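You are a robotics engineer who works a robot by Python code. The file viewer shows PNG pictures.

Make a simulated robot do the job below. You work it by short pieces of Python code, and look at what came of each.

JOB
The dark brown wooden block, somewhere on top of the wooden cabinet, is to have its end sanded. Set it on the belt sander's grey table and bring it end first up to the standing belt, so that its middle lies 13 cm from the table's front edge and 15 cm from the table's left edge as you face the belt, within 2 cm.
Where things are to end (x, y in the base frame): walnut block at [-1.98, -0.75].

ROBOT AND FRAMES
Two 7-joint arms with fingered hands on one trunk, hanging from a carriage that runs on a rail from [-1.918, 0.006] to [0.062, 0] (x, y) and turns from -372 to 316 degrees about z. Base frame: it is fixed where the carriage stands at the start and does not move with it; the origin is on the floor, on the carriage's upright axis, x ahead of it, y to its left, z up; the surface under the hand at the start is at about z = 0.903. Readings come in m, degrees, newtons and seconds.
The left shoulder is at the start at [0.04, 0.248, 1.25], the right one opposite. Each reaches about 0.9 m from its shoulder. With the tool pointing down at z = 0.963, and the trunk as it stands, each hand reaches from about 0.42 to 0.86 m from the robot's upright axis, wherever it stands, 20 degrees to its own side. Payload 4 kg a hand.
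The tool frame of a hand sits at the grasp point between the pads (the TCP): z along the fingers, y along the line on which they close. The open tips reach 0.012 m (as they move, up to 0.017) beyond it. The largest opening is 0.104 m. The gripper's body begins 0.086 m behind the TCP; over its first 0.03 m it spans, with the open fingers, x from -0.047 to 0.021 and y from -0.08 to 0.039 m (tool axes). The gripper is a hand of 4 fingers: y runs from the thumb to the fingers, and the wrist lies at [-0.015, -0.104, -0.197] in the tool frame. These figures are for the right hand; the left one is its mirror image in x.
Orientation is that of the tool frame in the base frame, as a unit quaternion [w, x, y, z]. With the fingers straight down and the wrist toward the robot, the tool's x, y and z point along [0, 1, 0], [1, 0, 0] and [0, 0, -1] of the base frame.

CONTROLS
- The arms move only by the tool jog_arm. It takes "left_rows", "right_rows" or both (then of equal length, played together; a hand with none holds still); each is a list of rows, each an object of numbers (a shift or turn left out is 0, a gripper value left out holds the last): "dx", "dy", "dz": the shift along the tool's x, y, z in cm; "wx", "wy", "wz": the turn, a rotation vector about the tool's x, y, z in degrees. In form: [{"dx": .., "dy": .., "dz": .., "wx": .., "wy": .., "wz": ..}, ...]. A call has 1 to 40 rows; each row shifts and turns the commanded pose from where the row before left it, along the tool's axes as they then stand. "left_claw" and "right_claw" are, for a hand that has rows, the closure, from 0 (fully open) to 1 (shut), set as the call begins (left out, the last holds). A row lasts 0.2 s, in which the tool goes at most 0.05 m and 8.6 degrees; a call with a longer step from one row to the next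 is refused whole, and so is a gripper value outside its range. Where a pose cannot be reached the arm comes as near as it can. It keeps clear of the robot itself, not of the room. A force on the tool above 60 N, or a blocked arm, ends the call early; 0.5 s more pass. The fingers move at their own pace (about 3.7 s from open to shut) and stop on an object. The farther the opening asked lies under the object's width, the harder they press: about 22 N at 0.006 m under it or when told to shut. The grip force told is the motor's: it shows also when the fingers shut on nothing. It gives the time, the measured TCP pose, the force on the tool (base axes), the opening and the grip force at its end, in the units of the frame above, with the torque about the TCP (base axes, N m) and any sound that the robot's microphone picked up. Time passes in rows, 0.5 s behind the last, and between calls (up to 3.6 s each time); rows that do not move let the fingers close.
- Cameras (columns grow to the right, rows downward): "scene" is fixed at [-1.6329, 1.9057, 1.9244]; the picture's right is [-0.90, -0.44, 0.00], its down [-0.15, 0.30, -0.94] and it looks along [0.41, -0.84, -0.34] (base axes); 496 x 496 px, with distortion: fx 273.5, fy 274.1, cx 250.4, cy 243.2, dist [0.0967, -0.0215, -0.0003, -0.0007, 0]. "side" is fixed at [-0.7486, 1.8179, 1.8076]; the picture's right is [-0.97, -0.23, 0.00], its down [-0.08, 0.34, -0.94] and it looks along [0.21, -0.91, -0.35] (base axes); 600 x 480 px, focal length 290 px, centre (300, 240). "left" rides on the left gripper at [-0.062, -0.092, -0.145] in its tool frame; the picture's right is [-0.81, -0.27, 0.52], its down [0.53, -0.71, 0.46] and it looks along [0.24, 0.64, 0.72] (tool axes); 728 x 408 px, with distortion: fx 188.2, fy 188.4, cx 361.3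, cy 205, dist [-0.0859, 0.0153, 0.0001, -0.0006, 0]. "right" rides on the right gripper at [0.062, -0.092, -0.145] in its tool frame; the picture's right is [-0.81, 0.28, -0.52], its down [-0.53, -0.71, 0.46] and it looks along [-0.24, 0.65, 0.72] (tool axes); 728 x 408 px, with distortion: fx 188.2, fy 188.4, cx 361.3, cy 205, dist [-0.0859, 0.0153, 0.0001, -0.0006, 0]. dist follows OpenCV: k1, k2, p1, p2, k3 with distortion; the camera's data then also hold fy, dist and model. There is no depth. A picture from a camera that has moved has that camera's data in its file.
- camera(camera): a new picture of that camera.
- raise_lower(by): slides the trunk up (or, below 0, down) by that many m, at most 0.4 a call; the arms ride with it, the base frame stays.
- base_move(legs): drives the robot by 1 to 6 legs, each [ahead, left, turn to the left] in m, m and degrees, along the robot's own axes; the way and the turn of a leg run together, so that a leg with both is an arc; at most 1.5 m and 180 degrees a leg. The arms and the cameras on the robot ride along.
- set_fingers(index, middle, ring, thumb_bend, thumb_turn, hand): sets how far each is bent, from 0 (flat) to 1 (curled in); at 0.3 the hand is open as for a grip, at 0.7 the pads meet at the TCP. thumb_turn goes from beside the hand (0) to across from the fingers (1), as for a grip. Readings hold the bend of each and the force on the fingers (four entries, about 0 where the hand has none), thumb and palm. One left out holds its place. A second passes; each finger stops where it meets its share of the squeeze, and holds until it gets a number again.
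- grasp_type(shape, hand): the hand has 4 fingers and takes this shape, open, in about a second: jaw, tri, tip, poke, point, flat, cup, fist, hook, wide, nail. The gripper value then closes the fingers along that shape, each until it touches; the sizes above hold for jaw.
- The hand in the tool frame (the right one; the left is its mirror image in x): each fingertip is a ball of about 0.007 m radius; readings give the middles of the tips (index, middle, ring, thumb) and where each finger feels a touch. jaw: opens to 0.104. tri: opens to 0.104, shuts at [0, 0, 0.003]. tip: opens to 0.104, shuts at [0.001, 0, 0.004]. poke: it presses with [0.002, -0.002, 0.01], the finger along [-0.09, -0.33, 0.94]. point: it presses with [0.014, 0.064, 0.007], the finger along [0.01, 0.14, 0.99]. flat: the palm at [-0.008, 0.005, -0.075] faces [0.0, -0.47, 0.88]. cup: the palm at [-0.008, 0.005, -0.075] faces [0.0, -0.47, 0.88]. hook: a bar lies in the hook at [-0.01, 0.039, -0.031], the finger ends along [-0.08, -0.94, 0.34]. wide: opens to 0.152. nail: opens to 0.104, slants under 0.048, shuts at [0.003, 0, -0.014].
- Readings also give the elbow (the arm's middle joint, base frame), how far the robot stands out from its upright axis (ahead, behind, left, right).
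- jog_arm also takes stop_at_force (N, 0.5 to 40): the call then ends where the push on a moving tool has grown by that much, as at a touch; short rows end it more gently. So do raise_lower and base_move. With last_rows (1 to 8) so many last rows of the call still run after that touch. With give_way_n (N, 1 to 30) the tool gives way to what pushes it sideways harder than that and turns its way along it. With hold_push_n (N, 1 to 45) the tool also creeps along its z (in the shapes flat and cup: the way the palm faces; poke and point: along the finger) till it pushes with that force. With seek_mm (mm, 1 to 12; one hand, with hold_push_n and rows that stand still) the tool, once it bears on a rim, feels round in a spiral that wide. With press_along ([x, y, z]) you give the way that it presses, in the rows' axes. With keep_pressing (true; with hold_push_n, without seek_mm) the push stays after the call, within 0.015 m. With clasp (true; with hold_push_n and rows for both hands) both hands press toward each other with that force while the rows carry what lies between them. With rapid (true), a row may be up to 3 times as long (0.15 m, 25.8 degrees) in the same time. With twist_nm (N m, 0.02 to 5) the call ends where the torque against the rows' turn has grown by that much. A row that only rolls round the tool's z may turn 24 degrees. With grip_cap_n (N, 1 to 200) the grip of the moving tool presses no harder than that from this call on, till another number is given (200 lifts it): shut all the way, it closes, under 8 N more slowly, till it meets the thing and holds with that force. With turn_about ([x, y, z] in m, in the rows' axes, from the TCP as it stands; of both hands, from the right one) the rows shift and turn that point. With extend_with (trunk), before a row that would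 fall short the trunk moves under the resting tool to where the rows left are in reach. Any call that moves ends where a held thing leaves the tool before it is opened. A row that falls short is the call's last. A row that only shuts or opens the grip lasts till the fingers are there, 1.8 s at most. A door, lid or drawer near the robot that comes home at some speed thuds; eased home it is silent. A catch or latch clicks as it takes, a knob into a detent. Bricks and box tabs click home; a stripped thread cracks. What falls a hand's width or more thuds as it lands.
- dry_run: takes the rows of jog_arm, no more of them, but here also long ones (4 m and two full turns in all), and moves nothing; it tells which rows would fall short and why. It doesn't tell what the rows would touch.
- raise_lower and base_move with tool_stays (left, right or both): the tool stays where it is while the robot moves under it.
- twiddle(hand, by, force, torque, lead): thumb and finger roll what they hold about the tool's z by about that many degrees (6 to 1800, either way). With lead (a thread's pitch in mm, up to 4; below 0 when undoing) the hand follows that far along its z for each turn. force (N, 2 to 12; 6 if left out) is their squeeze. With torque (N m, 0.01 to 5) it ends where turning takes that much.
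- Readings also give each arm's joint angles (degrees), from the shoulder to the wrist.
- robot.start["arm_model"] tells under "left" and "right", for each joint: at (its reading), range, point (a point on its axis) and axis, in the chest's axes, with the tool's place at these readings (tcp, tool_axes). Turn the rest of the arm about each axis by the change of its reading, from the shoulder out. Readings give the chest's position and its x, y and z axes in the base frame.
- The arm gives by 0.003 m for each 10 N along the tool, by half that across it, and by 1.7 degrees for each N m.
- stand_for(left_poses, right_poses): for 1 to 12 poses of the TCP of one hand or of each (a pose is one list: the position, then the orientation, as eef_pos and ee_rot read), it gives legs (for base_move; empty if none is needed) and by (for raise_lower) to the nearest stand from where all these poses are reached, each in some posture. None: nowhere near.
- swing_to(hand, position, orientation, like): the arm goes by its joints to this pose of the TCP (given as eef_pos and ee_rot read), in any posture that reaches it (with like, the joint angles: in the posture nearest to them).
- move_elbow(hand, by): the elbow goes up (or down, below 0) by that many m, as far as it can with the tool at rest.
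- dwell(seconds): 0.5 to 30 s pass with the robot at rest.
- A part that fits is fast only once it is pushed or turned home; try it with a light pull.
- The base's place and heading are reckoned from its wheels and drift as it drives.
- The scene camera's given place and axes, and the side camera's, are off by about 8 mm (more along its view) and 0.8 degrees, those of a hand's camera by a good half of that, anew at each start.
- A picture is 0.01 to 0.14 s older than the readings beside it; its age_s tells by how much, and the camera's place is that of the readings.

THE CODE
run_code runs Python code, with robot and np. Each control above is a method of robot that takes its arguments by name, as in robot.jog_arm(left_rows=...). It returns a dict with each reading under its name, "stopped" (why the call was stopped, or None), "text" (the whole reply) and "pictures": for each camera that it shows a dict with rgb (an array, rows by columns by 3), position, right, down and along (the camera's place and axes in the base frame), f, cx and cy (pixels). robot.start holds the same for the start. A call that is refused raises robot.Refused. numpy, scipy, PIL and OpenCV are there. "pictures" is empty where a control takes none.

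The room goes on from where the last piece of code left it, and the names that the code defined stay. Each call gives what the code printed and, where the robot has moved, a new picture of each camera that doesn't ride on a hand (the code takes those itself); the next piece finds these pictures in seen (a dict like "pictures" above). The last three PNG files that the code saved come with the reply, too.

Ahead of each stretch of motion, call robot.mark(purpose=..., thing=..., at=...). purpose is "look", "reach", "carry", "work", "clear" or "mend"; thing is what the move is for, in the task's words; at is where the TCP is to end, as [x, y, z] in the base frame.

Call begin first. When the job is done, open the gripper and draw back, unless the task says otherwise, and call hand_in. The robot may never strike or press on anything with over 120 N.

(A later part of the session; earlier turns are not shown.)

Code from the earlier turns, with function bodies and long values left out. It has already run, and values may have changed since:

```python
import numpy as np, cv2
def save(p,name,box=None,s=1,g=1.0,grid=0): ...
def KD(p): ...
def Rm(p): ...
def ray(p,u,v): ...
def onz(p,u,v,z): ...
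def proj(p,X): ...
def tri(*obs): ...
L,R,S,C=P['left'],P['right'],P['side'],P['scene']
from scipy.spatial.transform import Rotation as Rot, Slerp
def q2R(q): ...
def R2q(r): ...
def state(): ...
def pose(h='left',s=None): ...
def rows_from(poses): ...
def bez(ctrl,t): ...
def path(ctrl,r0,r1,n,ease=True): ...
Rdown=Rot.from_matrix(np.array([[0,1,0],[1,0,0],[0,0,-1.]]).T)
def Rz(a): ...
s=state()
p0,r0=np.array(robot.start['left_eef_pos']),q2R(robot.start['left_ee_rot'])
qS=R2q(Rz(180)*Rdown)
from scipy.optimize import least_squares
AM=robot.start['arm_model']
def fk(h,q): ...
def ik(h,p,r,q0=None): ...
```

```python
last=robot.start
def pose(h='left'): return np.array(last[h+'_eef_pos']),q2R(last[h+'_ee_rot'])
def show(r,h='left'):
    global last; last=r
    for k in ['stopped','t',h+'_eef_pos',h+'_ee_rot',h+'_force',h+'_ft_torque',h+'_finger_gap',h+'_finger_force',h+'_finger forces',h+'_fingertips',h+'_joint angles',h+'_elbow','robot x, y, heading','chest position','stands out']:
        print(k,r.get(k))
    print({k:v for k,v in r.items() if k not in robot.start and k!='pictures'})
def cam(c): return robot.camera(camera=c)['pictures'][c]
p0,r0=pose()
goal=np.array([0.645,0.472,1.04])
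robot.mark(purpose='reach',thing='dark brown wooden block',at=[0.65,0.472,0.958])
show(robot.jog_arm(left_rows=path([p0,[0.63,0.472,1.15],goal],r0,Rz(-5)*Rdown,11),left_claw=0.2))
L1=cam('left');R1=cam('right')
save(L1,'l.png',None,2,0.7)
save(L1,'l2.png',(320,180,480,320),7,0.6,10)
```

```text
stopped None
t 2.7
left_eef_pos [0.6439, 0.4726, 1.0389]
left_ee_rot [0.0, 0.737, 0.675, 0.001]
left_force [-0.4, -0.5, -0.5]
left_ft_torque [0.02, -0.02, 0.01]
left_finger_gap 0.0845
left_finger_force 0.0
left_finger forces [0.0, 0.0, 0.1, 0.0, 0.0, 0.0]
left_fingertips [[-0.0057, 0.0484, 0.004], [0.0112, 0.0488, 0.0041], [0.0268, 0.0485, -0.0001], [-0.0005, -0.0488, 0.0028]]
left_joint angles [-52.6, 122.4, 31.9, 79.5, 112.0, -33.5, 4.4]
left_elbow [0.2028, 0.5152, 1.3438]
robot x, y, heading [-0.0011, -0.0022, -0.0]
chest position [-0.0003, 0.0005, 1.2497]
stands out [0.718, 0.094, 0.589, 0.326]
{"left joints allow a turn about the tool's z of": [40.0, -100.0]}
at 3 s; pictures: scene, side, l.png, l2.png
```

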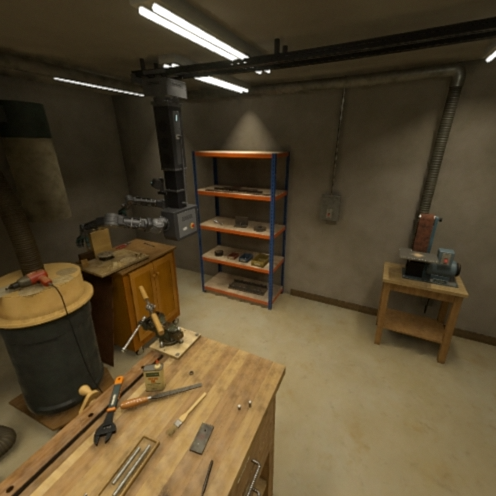

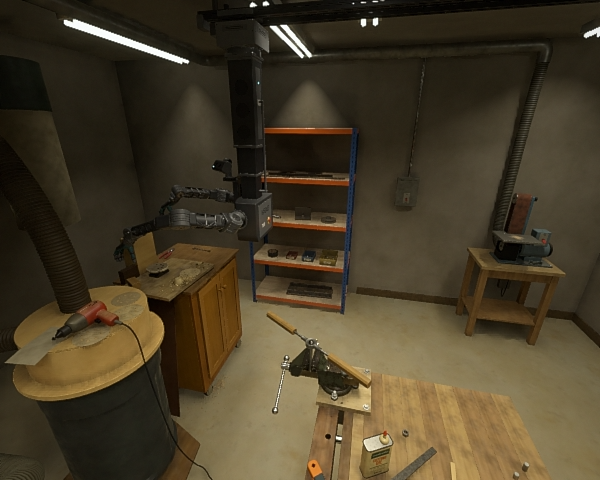

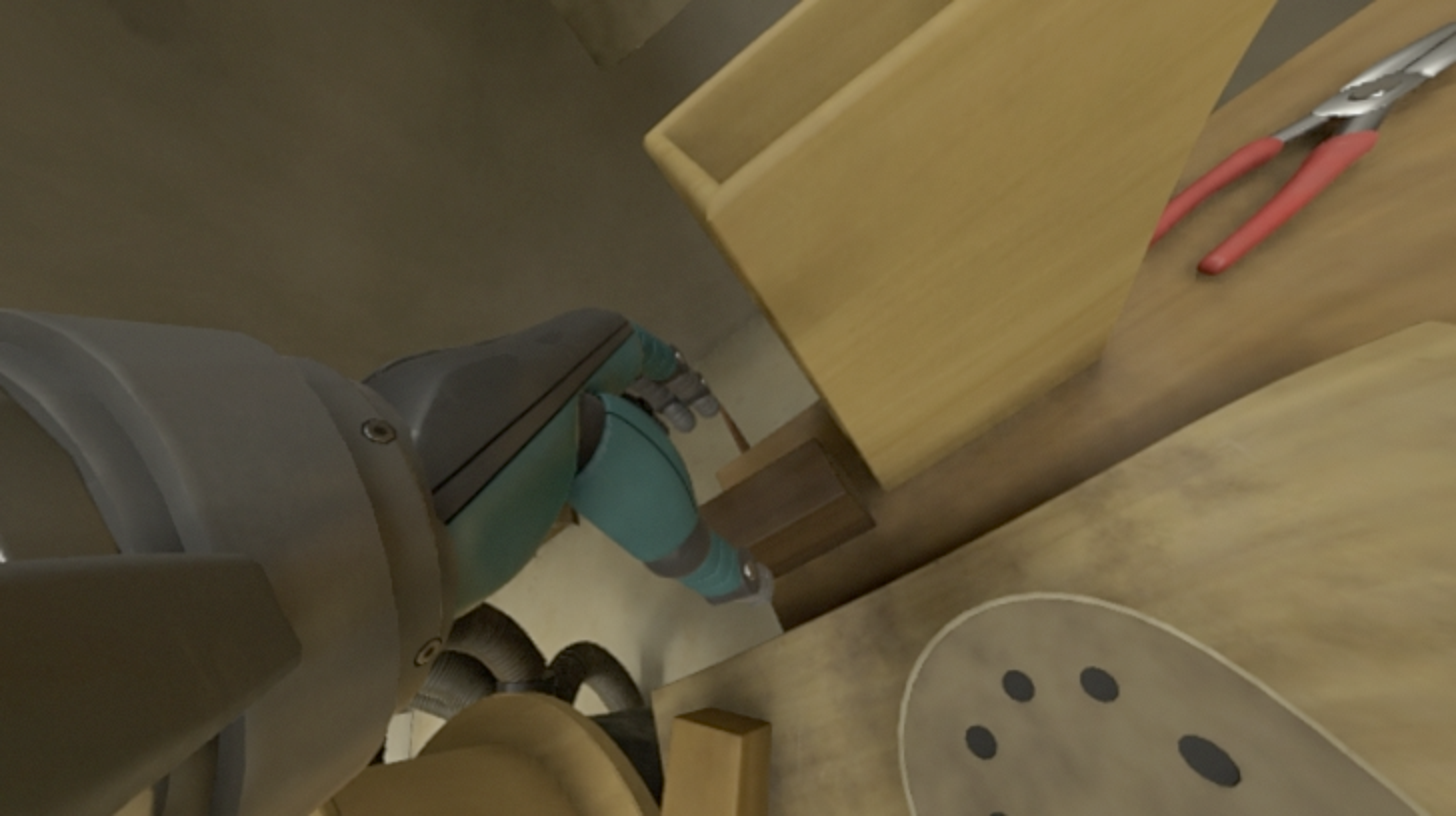

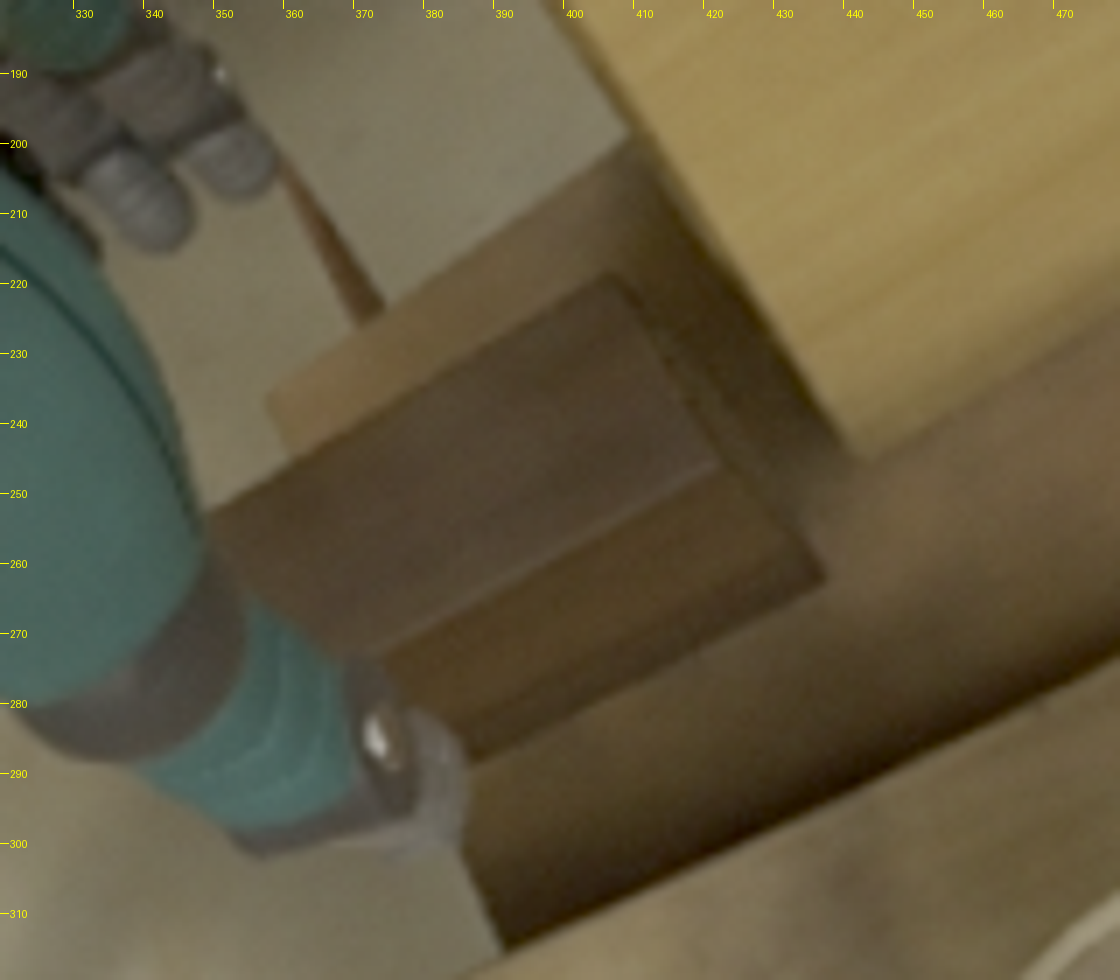

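```python
nrb=tri((L,394,201),(L1,437.5,262));print('nrb',nrb)
nrt=tri((L,381,183),(L1,422.5,246));print('nrt',nrt)
frt=tri((L,375.5,172),(L1,407,218));print('frt',frt)
print('holder nl top',tri((L,346,120),(L1,354,107)),tri((L,337,99),(L1,322,69)),tri((L,399,193),(L1,442.5,246)))
zt=(nrt[0][2]+frt[0][2])/2; zb=nrb[0][2]
print('top',onz(L1,407,218,zt),onz(L1,349,253,zt),onz(L1,422.5,246,zt),onz(L1,374,273,zt))
print('bot',onz(L1,437.5,262,zb),onz(L1,387,289,zb),onz(L,394,201,zb),onz(L,359.3,219.8,zb))
print('cab',onz(L1,357,236.5,zb),onz(L1,391.5,315,zb))
p,r=pose(); print(proj(L1,p+r.apply(np.array(last['left_fingertips']))))
save(R1,'r.png',(0,0,364,260),3,0.6,20)
save(seen['side'],'s.png',(100,205,190,295),11,0.6,10)
```

```text
nrb (array([0.6278, 0.4314, 0.907 ]), [array([ 0.2, -0.1]), array([-0.3,  0.3])])
nrt (array([0.6266, 0.4297, 0.9884]), [array([-0.4,  0.3]), array([ 0.8, -0.7])])
frt (array([0.6643, 0.4273, 0.9901]), [array([ 0., -0.]), array([-0.,  0.])])
holder nl top (array([0.6521, 0.4095, 1.1377]), [array([0.2, 0.2]), array([-0.7, -0.8])]) (array([0.7462, 0.4046, 1.141 ]), [array([-0.1, -0. ]), array([ 0.2, -0. ])]) (array([0.6445, 0.4117, 0.902 ]), [array([-0.1,  0.1]), array([ 0.2, -0.2])])
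top [0.6648 0.4273 0.9892] [0.6715 0.5132 0.9892] [0.6261 0.4308 0.9892] [0.6307 0.4927 0.9892]
bot [0.6279 0.4309 0.907 ] [0.6336 0.5149 0.907 ] [0.6277 0.4319 0.907 ] [0.6369 0.537  0.907 ]
cab [0.7434 0.5257 0.907 ] [0.5996 0.5248 0.907 ]
[[355.2965 202.9333]
 [343.4319 210.591 ]
 [330.7264 216.2908]
 [380.1255 290.746 ]]
at 3 s; pictures: r.png, s.png
```

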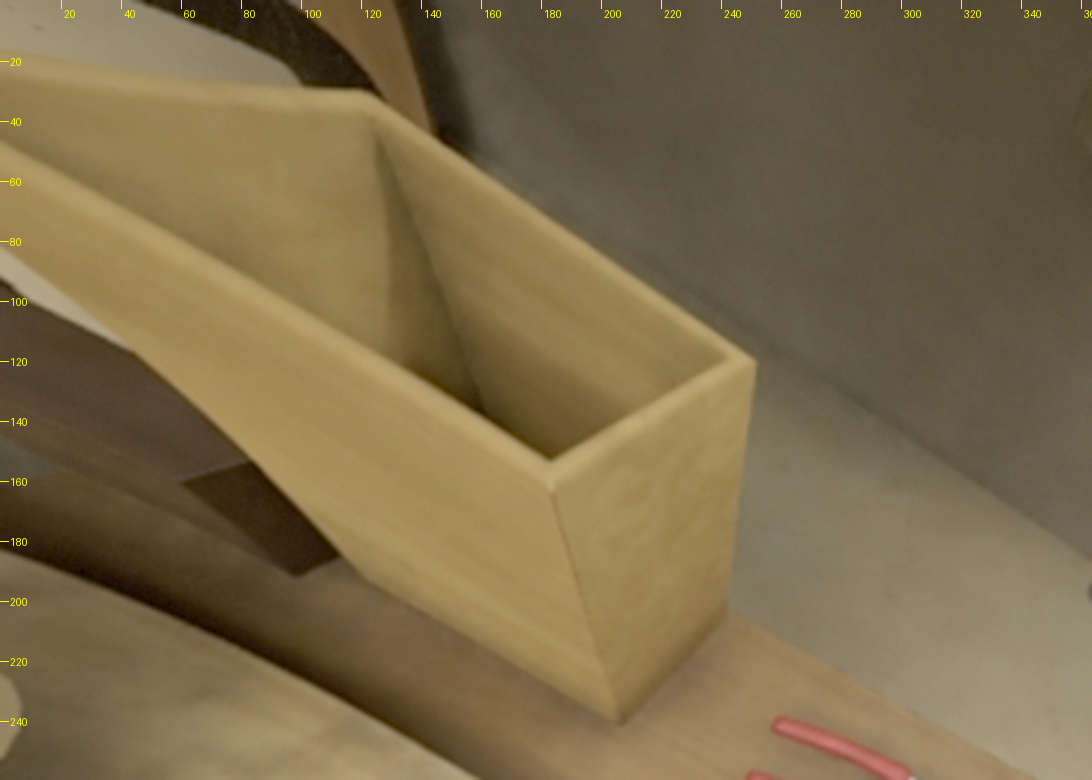

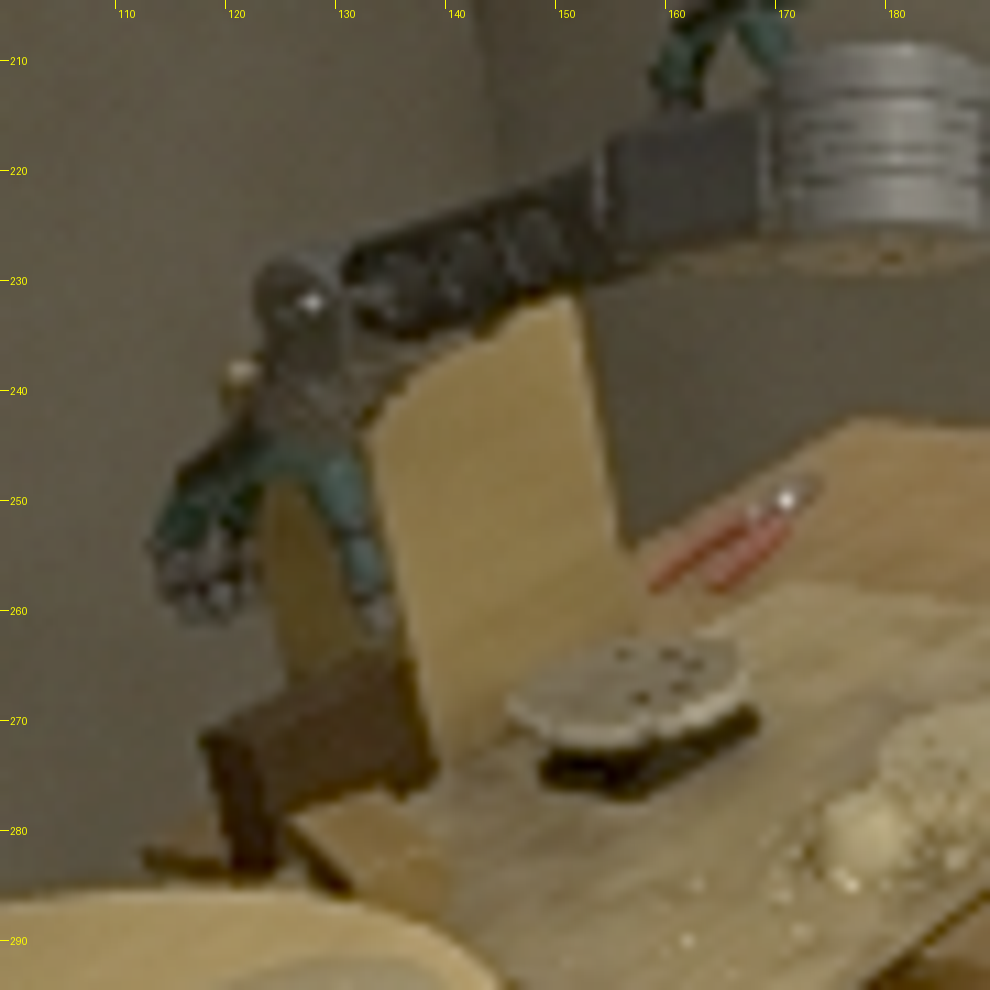

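```python
p0,r0=pose()
G=np.array([0.6495,0.473,0.958]); RG=Rz(-4.3)*Rdown
robot.mark(purpose='reach',thing='dark brown wooden block',at=G.tolist())
show(robot.jog_arm(left_rows=path([p0,[G[0],G[1],1.01],G],r0,RG,7)))
if last['stopped'] is None and np.linalg.norm(last['left_force'])<3:
    show(robot.jog_arm(left_rows=[{}],left_claw=1.0))
L2=cam('left'); save(L2,'l.png',None,2,0.7)
```

```text
stopped None
t 4.6
left_eef_pos [0.6494, 0.4717, 0.9578]
left_ee_rot [-0.001, 0.734, 0.679, -0.002]
left_force [-0.1, 0.1, 0.1]
left_ft_torque [0.02, -0.02, -0.02]
left_finger_gap 0.0845
left_finger_force 0.0
left_finger forces [0.0, 0.0, 0.0, 0.1, 0.0, 0.0]
left_fingertips [[-0.0057, 0.0484, 0.004], [0.0112, 0.0488, 0.0041], [0.0268, 0.0485, -0.0001], [-0.0005, -0.0488, 0.0028]]
left_joint angles [-62.9, 126.6, 29.7, 75.6, 116.7, -22.8, 2.7]
left_elbow [0.235, 0.501, 1.321]
robot x, y, heading [-0.0011, -0.0022, -0.0]
chest position [-0.0001, 0.0002, 1.2495]
stands out [0.724, 0.094, 0.578, 0.326]
{"left joints allow a turn about the tool's z of": [0.0, 0.0]}
stopped None
t 7.3
left_eef_pos [0.6494, 0.4717, 0.9581]
left_ee_rot [-0.001, 0.734, 0.679, -0.002]
left_force [0.4, 0.1, 0.5]
left_ft_torque [0.03, 0.02, -0.04]
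left_finger_gap 0.0296
left_finger_force 22.3
left_finger forces [12.4, 7.1, 2.7, 0.0, 22.1, 0.0]
left_fingertips [[-0.0056, 0.0214, 0.004], [0.0111, 0.0212, 0.0033], [0.0278, 0.0194, -0.0006], [-0.0003, -0.0282, 0.0032]]
left_joint angles [-62.9, 126.6, 29.8, 75.6, 116.7, -22.9, 2.6]
left_elbow [0.235, 0.501, 1.321]
robot x, y, heading [-0.0011, -0.0022, -0.0]
chest position [0.0, 0.0002, 1.2495]
stands out [0.709, 0.094, 0.578, 0.326]
{'left_mean force': [0.07, 0.06, 0.22], 'left_touch': [[-0.0051, 0.0171, 0.0044], [0.0115, 0.0168, 0.004], [0.0282, 0.0152, 0.0], [-0.0013, -0.0226, 0.0027]], 'right_mean force': [-0.03, -0.05, -0.04], "left joints allow a turn about the tool's z of": [0.0, 0.0]}
at 7 s; pictures: scene, side, l.png
```

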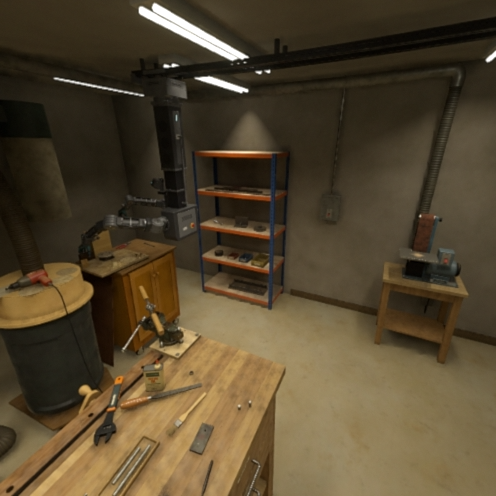

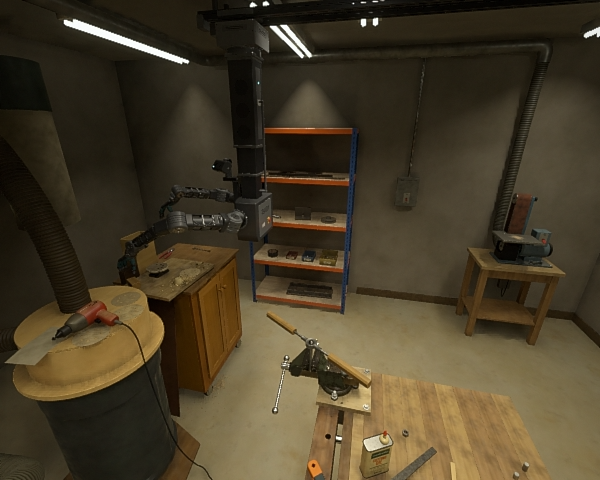

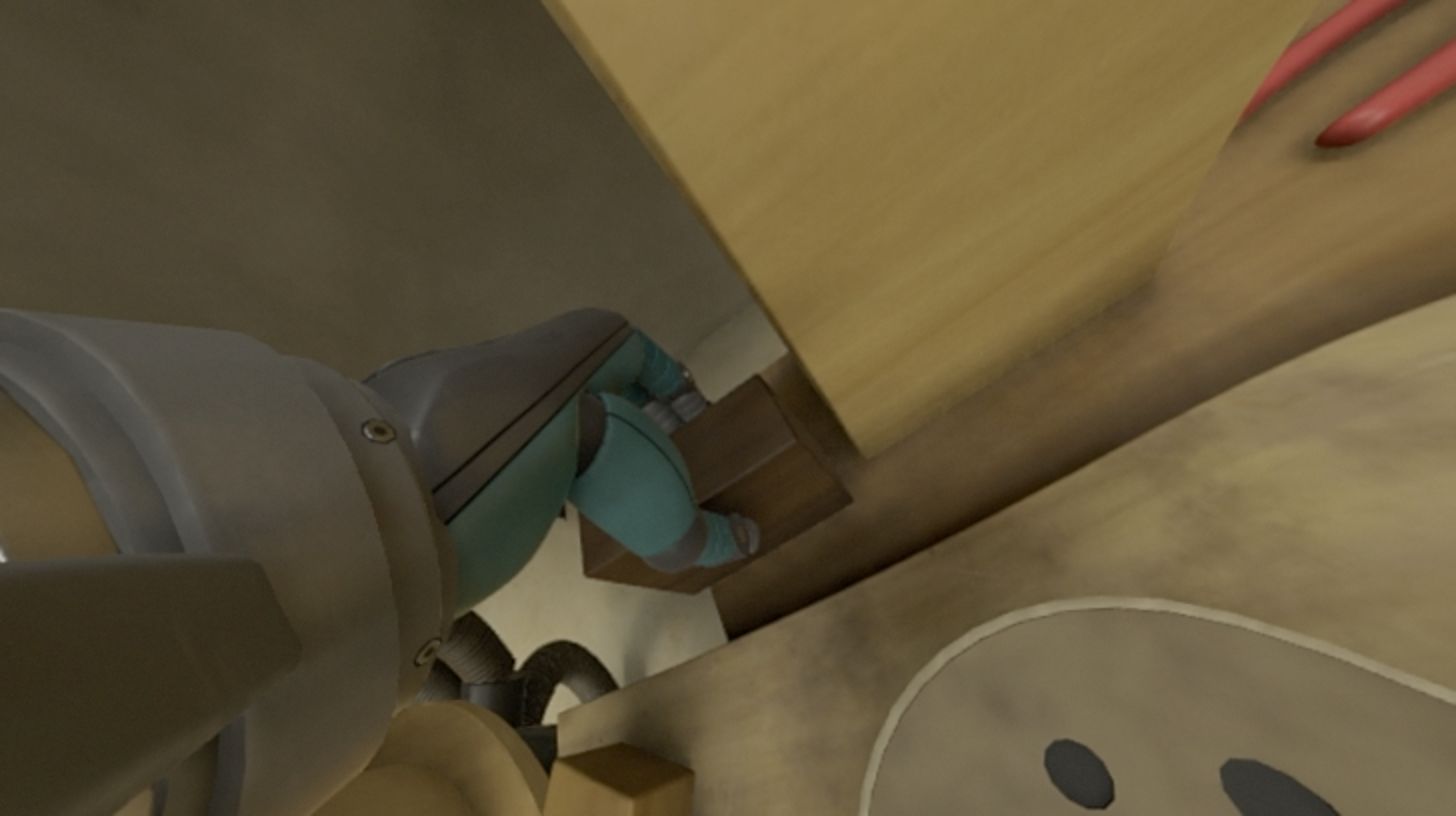

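```python
pG,rG=pose()
save(L2,'l2.png',(270,170,440,310),7,0.6,10)
# block corners in the tool frame
for n,uv,z in [('nrt',(397.5,220),0.989),('frt',(378.5,187),0.989),('nlt',(292,287),0.989),('nrb',(426,250),0.906),('nlb',(347,296.5),0.906)]:
    print(n,rG.inv().apply(onz(L2,*uv,z)-pG))
def boxpts(lo,hi,n=5): return np.array(np.meshgrid(*[np.linspace(a,b,n) for a,b in zip(lo,hi)])).reshape(3,-1).T
handpts=np.vstack([boxpts([-0.024,-0.068,-0.129],[0.047,0.062,0.011]),boxpts([-0.085,-0.115,-0.17],[-0.04,-0.07,-0.12])])
blk=boxpts([-0.043,-0.022,-0.031],[0.064,0.018,0.055])
def dbox(X,lo,hi): return np.linalg.norm(np.maximum(0,np.maximum(np.array(lo)-X,X-np.array(hi))),axis=1).min()
def sm(t): t=min(1,max(0,t)); return 3*t*t-2*t**3
n=16; ps=[]
ctrl=[pG,[0.652,0.478,1.09],[0.62,0.49,1.15],[0.51,0.46,1.15],[0.50,0.36,1.15]]
sl=Slerp([0,1],Rot.concatenate([rG,Rz(-50)*Rdown]))
for i in range(n+1):
    t=i/n; u=0.2*t+0.8*sm(t)
    p=bez(ctrl,u); r=sl(sm((t-0.3)/0.7)); ps.append((p,r))
    H=p+r.apply(handpts);B=p+r.apply(blk);A=np.vstack([H,B])
    print(p,'holder',round(dbox(H,[0.635,0.24,0.9],[0.745,0.411,1.143]),3),round(dbox(B,[0.635,0.24,0.9],[0.745,0.411,1.143]),3),'disc',round(dbox(A,[0.42,0.33,0.9],[0.585,0.6,0.985]),3))
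lift=rows_from(ps)
print(max(np.linalg.norm([r['wx'],r['wy'],r['wz']]) for r in lift),max(np.linalg.norm([r['dx'],r['dy'],r['dz']]) for r in lift))
print(robot.dry_run(left_rows=lift)['text'])
```

```text
nrt [-0.0432 -0.0206 -0.0307]
frt [-0.0419  0.0165 -0.0309]
nlt [ 0.063  -0.0244 -0.0309]
nrb [-0.0429 -0.0186  0.0522]
nlb [ 0.0634 -0.0237  0.0521]
[0.6494 0.4717 0.9581] holder 0.032 0.016 disc 0.0
[0.6495 0.4723 0.9692] holder 0.032 0.017 disc 0.0
[0.6493 0.4733 0.9879] holder 0.034 0.018 disc 0.0
[0.6478 0.4747 1.0116] holder 0.035 0.019 disc 0.016
[0.6441 0.4762 1.0375] holder 0.036 0.021 disc 0.034
[0.6374 0.4772 1.0633] holder 0.037 0.022 disc 0.036
[0.6269 0.4771 1.087 ] holder 0.036 0.021 disc 0.05
[0.6125 0.4751 1.1071] holder 0.031 0.022 disc 0.067
[0.5948 0.4702 1.123 ] holder 0.021 0.035 disc 0.083
[0.5751 0.462  1.1345] holder 0.012 0.057 disc 0.094
[0.5551 0.4502 1.1421] holder 0.027 0.072 disc 0.102
[0.5368 0.4352 1.1465] holder 0.035 0.079 disc 0.106
[0.5218 0.4178 1.1488] holder 0.036 0.077 disc 0.109
[0.5109 0.3995 1.1497] holder 0.047 0.072 disc 0.11
[0.5043 0.3823 1.15  ] holder 0.054 0.072 disc 0.11
[0.5011 0.3684 1.15  ] holder 0.058 0.074 disc 0.11
[0.5  0.36 1.15] holder 0.059 0.074 disc 0.11
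6.081294190719839 2.6704208443428916
every row is in reach
left fingertips at the last pose, as now bent (base frame): [[0.51, 0.341, 1.146], [0.522, 0.352, 1.146], [0.534, 0.363, 1.15], [0.481, 0.381, 1.146]]
at 7 s; pictures: scene, side, l2.png
```

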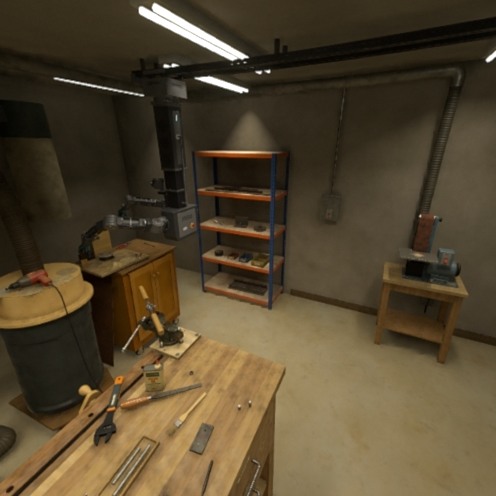

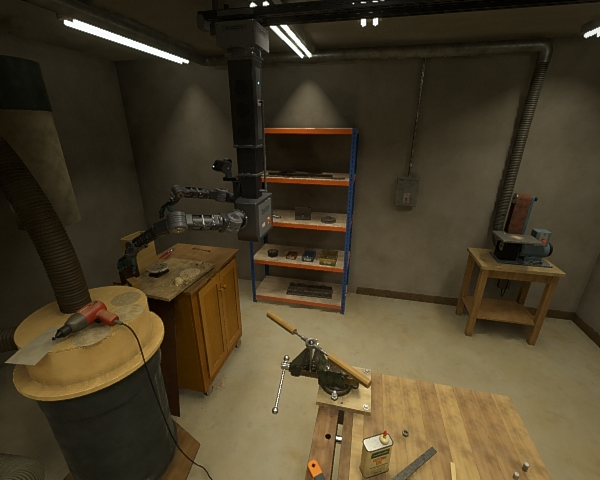

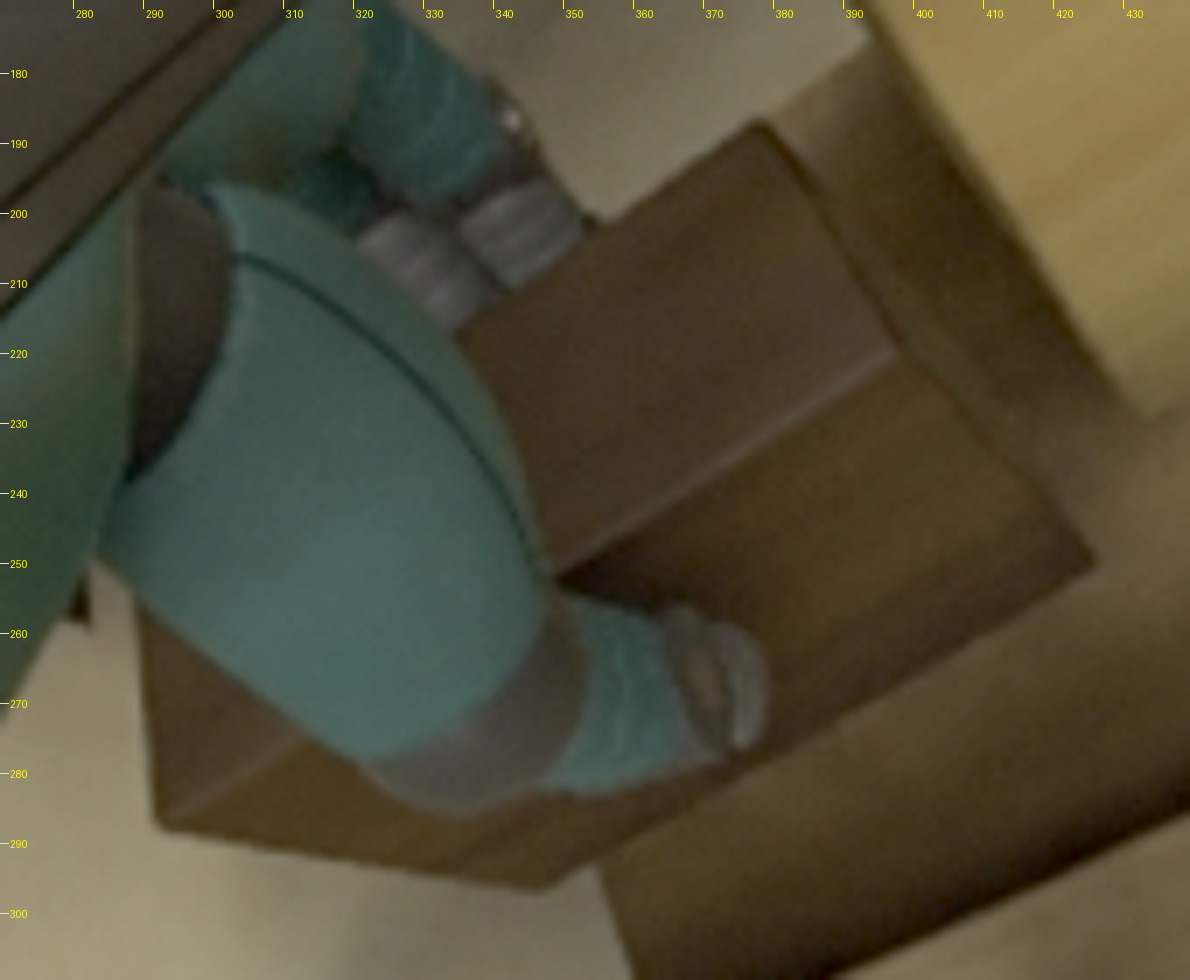

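```python
n=15; ps=[]
ctrl=[pG,[0.652,0.482,1.10],[0.62,0.50,1.17],[0.50,0.49,1.17],[0.50,0.36,1.16]]
mn=[]
for i in range(n+1):
    t=i/n; u=0.2*t+0.8*sm(t)
    p=bez(ctrl,u); r=sl(sm((t-0.36)/0.64)); ps.append((p,r))
    H=p+r.apply(handpts);B=p+r.apply(blk)
    mn.append((dbox(H,[0.635,0.24,0.9],[0.745,0.411,1.143]),dbox(B,[0.635,0.24,0.9],[0.745,0.411,1.143])))
mn=np.array(mn);print(mn.T)
lift=rows_from(ps)
d=robot.dry_run(left_rows=lift)['text'];print(d)
if 'every row is in reach' in d and mn[:,0].min()>0.025:
    robot.mark(purpose='carry',thing='dark brown wooden block',at=[0.50,0.36,1.16])
    show(robot.jog_arm(left_rows=lift))
    L3=cam('left'); save(L3,'l.png',None,2,0.7)
```

```text
[[0.0319 0.0329 0.0348 0.0374 0.0405 0.0434 0.0446 0.041  0.0317 0.0299
  0.0458 0.0486 0.0488 0.0557 0.0588 0.0594]
 [0.0164 0.0174 0.0192 0.0219 0.025  0.0279 0.0295 0.0348 0.0508 0.0738
  0.0889 0.0913 0.0819 0.0753 0.0747 0.0744]]
every row is in reach
left fingertips at the last pose, as now bent (base frame): [[0.51, 0.342, 1.156], [0.522, 0.352, 1.156], [0.534, 0.364, 1.16], [0.481, 0.382, 1.157]]
stopped None
t 10.7
left_eef_pos [0.5003, 0.3611, 1.1587]
left_ee_rot [0.001, 0.939, 0.345, 0.003]
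left_force [0.4, 0.3, -1.3]
left_ft_torque [0.01, 0.02, 0.02]
left_finger_gap 0.0285
left_finger_force 21.9
left_finger forces [12.7, 7.4, 3.3, 0.1, 23.4, 0.0]
left_fingertips [[-0.0064, 0.0207, 0.004], [0.0111, 0.0212, 0.0033], [0.0268, 0.0209, 0.0], [0.0001, -0.028, 0.0025]]
left_joint angles [-23.8, 106.1, 30.7, 104.6, 124.3, -59.4, -32.3]
left_elbow [0.1043, 0.5561, 1.3352]
robot x, y, heading [-0.0011, -0.0022, -0.0]
chest position [-0.0001, 0.0001, 1.2492]
stands out [0.709, 0.094, 0.629, 0.326]
{'left_touch': [[-0.0057, 0.0173, 0.0045], [0.0115, 0.0167, 0.0032], [0.0272, 0.0151, 0.0009], [0.0, -0.024, 0.004]], "left joints allow a turn about the tool's z of": [140.0, -190.0]}
at 11 s; pictures: scene, side, l.png
```

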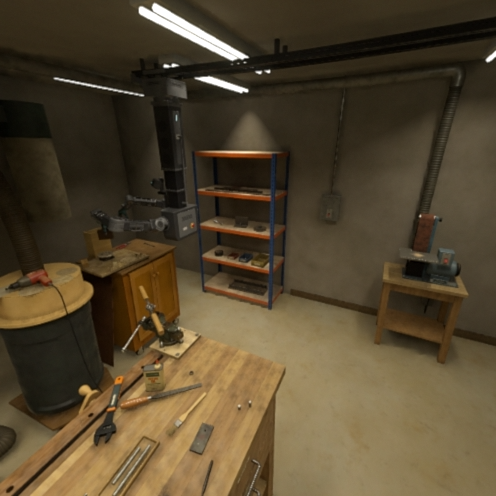

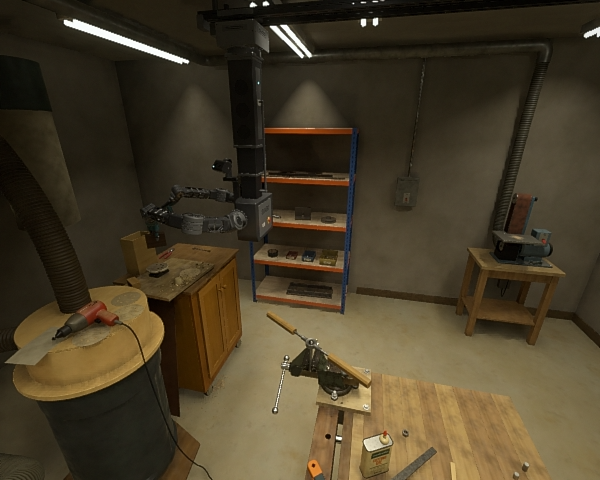

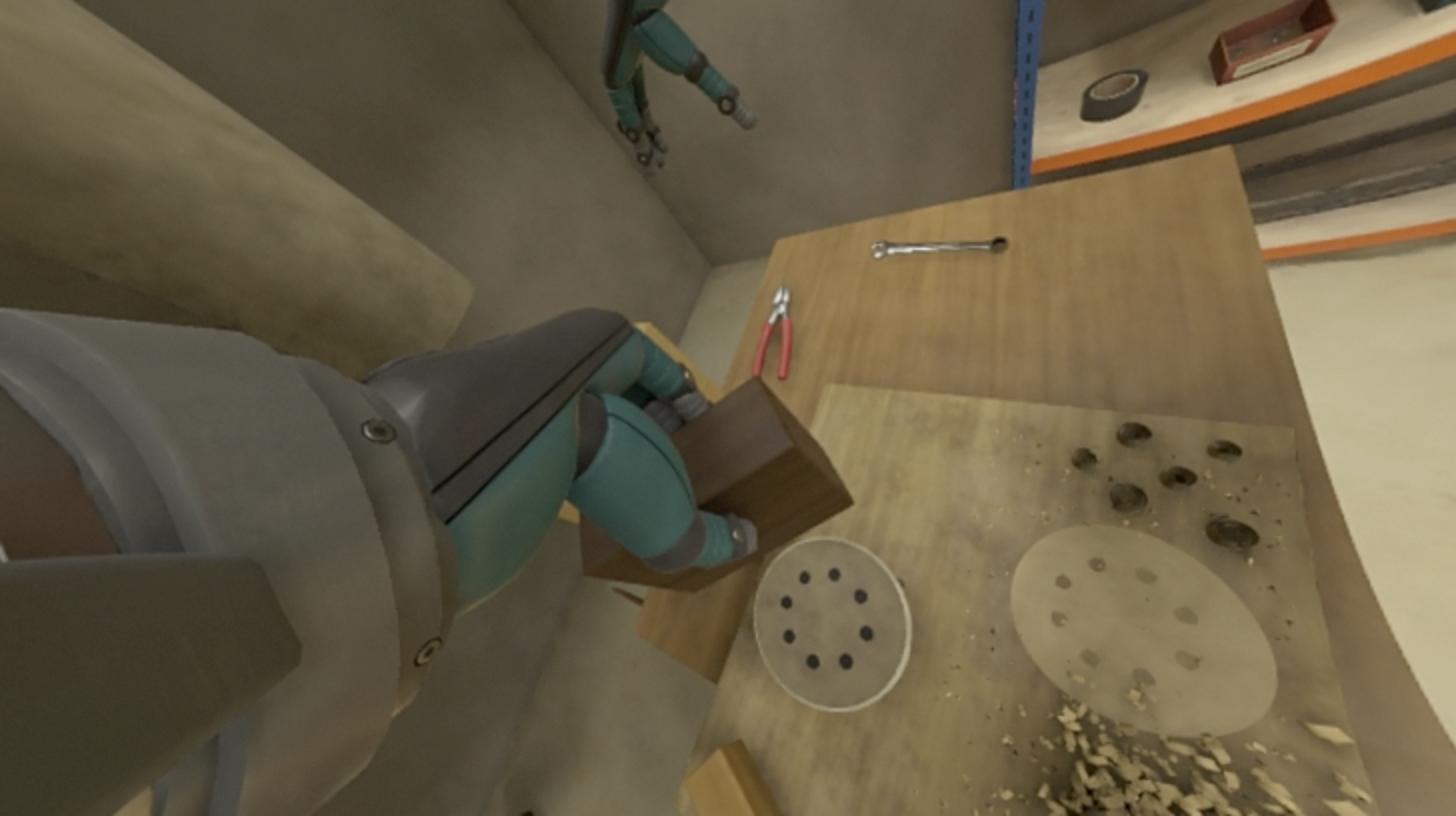

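```python
robot.mark(purpose='carry',thing='dark brown wooden block',at=[-1.895,-0.61,1.16])
r=robot.base_move(legs=[[-1.0,0.005,0],[-0.449,-0.965,-130]])
show(r); print(r['text'][-600:])
L4=cam('left');R4=cam('right')
save(L4,'l.png',None,2,0.7);save(R4,'r.png',None,2,0.7)
```

```text
stopped None
t 21.4
left_eef_pos [-1.8961, -0.6082, 1.1585]
left_ee_rot [-0.003, -0.704, 0.71, -0.001]
left_force [0.2, -0.4, -2.1]
left_ft_torque [0.03, 0.04, -0.01]
left_finger_gap 0.0286
left_finger_force 21.6
left_finger forces [12.3, 7.4, 2.5, 0.0, 22.3, 0.0]
left_fingertips [[-0.0059, 0.0203, 0.0034], [0.0096, 0.0196, 0.0041], [0.0283, 0.0192, -0.0014], [0.0005, -0.0287, 0.0026]]
left_joint angles [-24.0, 106.0, 30.8, 104.3, 124.7, -59.5, -33.0]
left_elbow [-1.4984, -0.4352, 1.337]
robot x, y, heading [-1.8458, 0.0051, -130.5]
chest position [-1.8464, 0.0038, 1.25]
stands out [0.709, 0.094, 0.629, 0.326]
{'left_touch': [[-0.0053, 0.0167, 0.0042], [0.0098, 0.0151, 0.0039], [0.0265, 0.0151, -0.0001], [0.0, -0.0249, 0.003]], 'cut short': 'leg 2'}
t_bend: [0.3, 0.3, 0.3, 0.3, 0.97]
right_finger forces: [0.0, 0.1, 0.1, 0.0, 0.0, 0.1]
right_fingertips: [[0.0055, 0.0579, 0.0033], [-0.011, 0.0585, 0.0036], [-0.0281, 0.0592, -0.0008], [-0.0003, -0.0592, 0.0013]]
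right_joint angles: [97.5, 6.1, -79.0, 71.1, -120.1, 87.1, -117.1]
right_elbow: [-2.2774, -0.1043, 1.297]
trunk travel left (down, up): [-0.452, 0.311]
robot x, y, heading: [-1.8458, 0.0051, -130.5]
stands out: [0.709, 0.094, 0.629, 0.326]
chest position: [-1.8464, 0.0038, 1.25]
chest axes: [[-0.6495, -0.7604, -0.0001], [0.7604, -0.6495, 0.0002], [-0.0002, 0.0, 1.0]]
cut short: leg 2
at 21 s; pictures: scene, side, l.png, r.png
```

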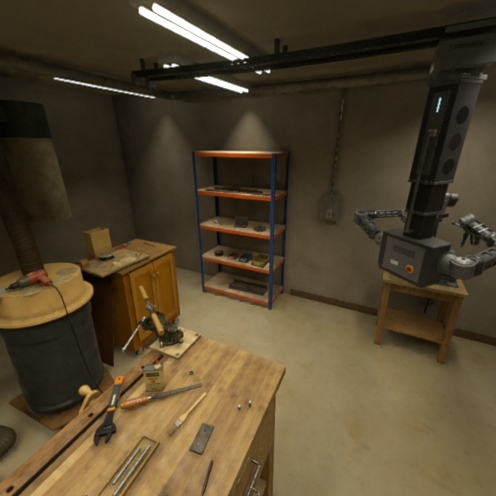

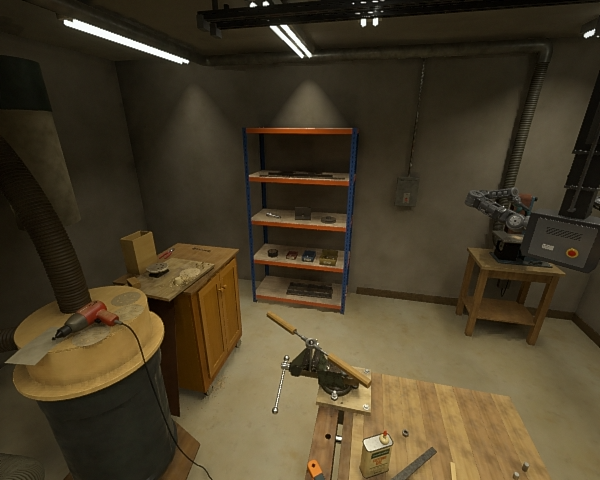

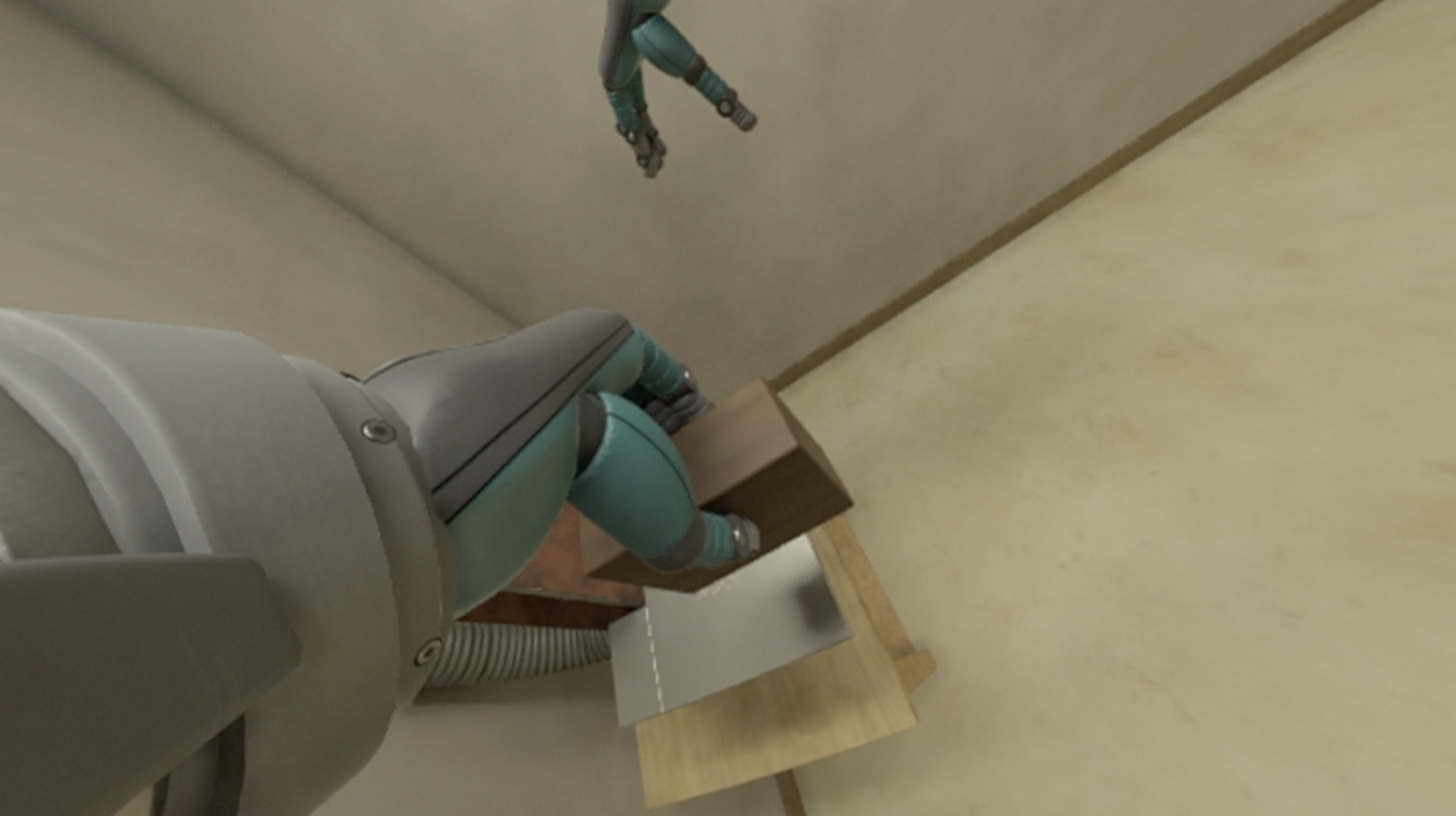

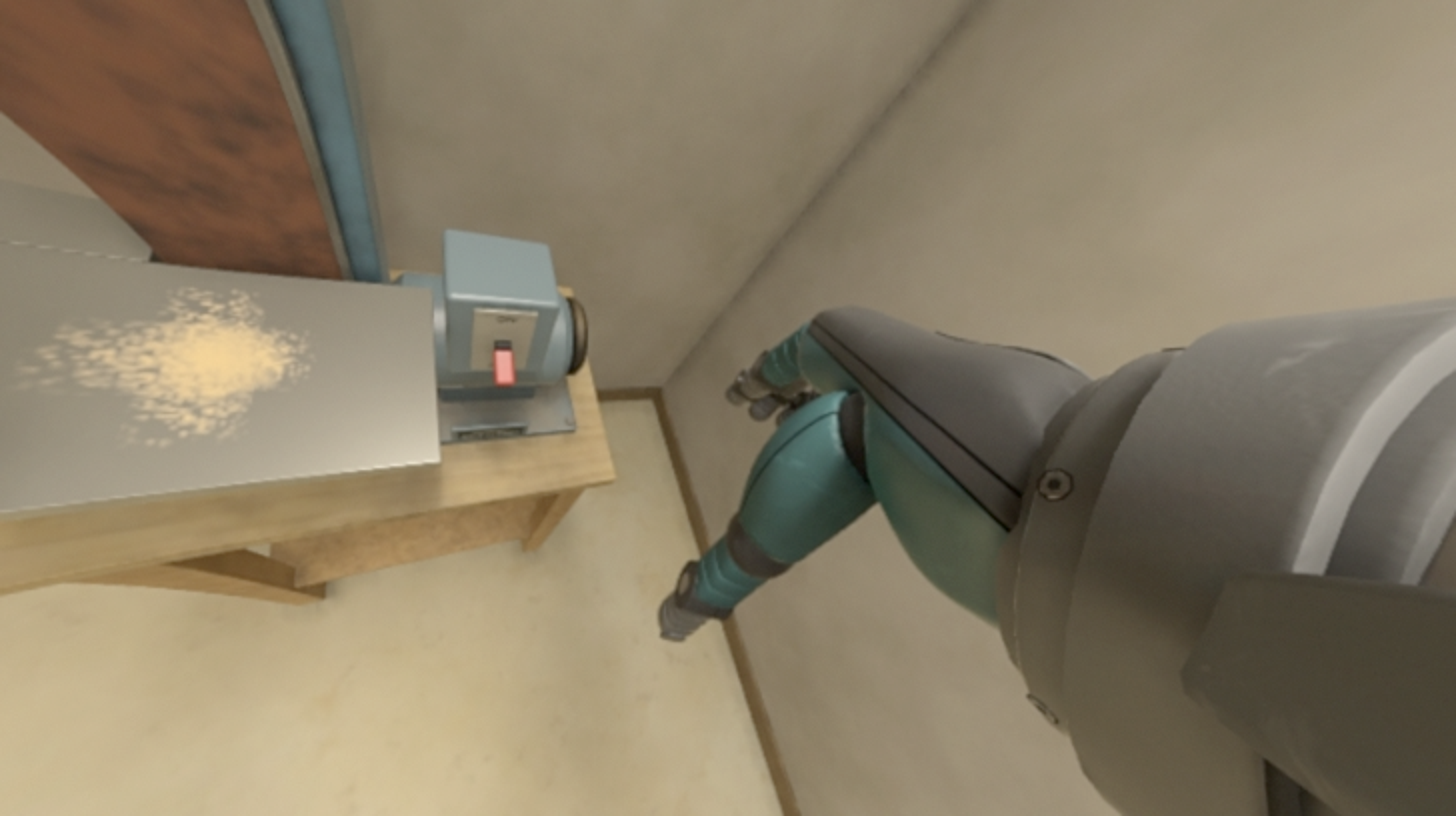

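```python
save(L4,'l2.png',(270,240,480,408),6,0.8,10)
save(R4,'r2.png',(0,70,320,310),4,0.8,20)
print('notch',tri((L4,323,302.5),(R4,74,130.5)))
for z in (0.99,1.0,1.01,1.02):
    print(z,'L: fl',onz(L4,425.5,318,z),'front',onz(L4,403,267,z),'seam l',onz(L4,331.5,356,z),'notch',onz(L4,323,302.5,z),'bl',onz(L4,309.5,363,z))
    print('   R: fr',onz(R4,219.5,230.5,z),'front',onz(R4,0,256,z),'br',onz(R4,215.5,144,z),'notch',onz(R4,74,130.5,z))
```

```text
notch (array([-1.9253, -0.7997,  0.988 ]), [array([ 0.9, -0.1]), array([-0.2, -1.3])])
0.99 L: fl [-1.8321 -0.6226  0.99  ] front [-1.9144 -0.6218  0.99  ] seam l [-1.8333 -0.8012  0.99  ] notch [-1.9252 -0.8005  0.99  ] bl [-1.8353 -0.8534  0.99  ]
   R: fr [-2.0961 -0.6175  0.99  ] front [-1.918  -0.6164  0.99  ] br [-2.0955 -0.7957  0.99  ] notch [-1.9269 -0.7954  0.99  ]
1.0 L: fl [-1.8312 -0.6202  1.    ] front [-1.9108 -0.6194  1.    ] seam l [-1.8324 -0.793   1.    ] notch [-1.9213 -0.7924  1.    ] bl [-1.8343 -0.8436  1.    ]
   R: fr [-2.0963 -0.6137  1.    ] front [-1.9235 -0.6126  1.    ] br [-2.0958 -0.7867  1.    ] notch [-1.9321 -0.7863  1.    ]
1.01 L: fl [-1.8303 -0.6177  1.01  ] front [-1.9073 -0.617   1.01  ] seam l [-1.8314 -0.7849  1.01  ] notch [-1.9174 -0.7842  1.01  ] bl [-1.8332 -0.8338  1.01  ]
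   R: fr [-2.0966 -0.6099  1.01  ] front [-1.929  -0.6088  1.01  ] br [-2.096  -0.7776  1.01  ] notch [-1.9374 -0.7773  1.01  ]
1.02 L: fl [-1.8294 -0.6153  1.02  ] front [-1.9038 -0.6146  1.02  ] seam l [-1.8305 -0.7767  1.02  ] notch [-1.9135 -0.7761  1.02  ] bl [-1.8322 -0.8239  1.02  ]
   R: fr [-2.0968 -0.606   1.02  ] front [-1.9345 -0.605   1.02  ] br [-2.0963 -0.7685  1.02  ] notch [-1.9426 -0.7682  1.02  ]
at 21 s; pictures: l2.png, r2.png
```

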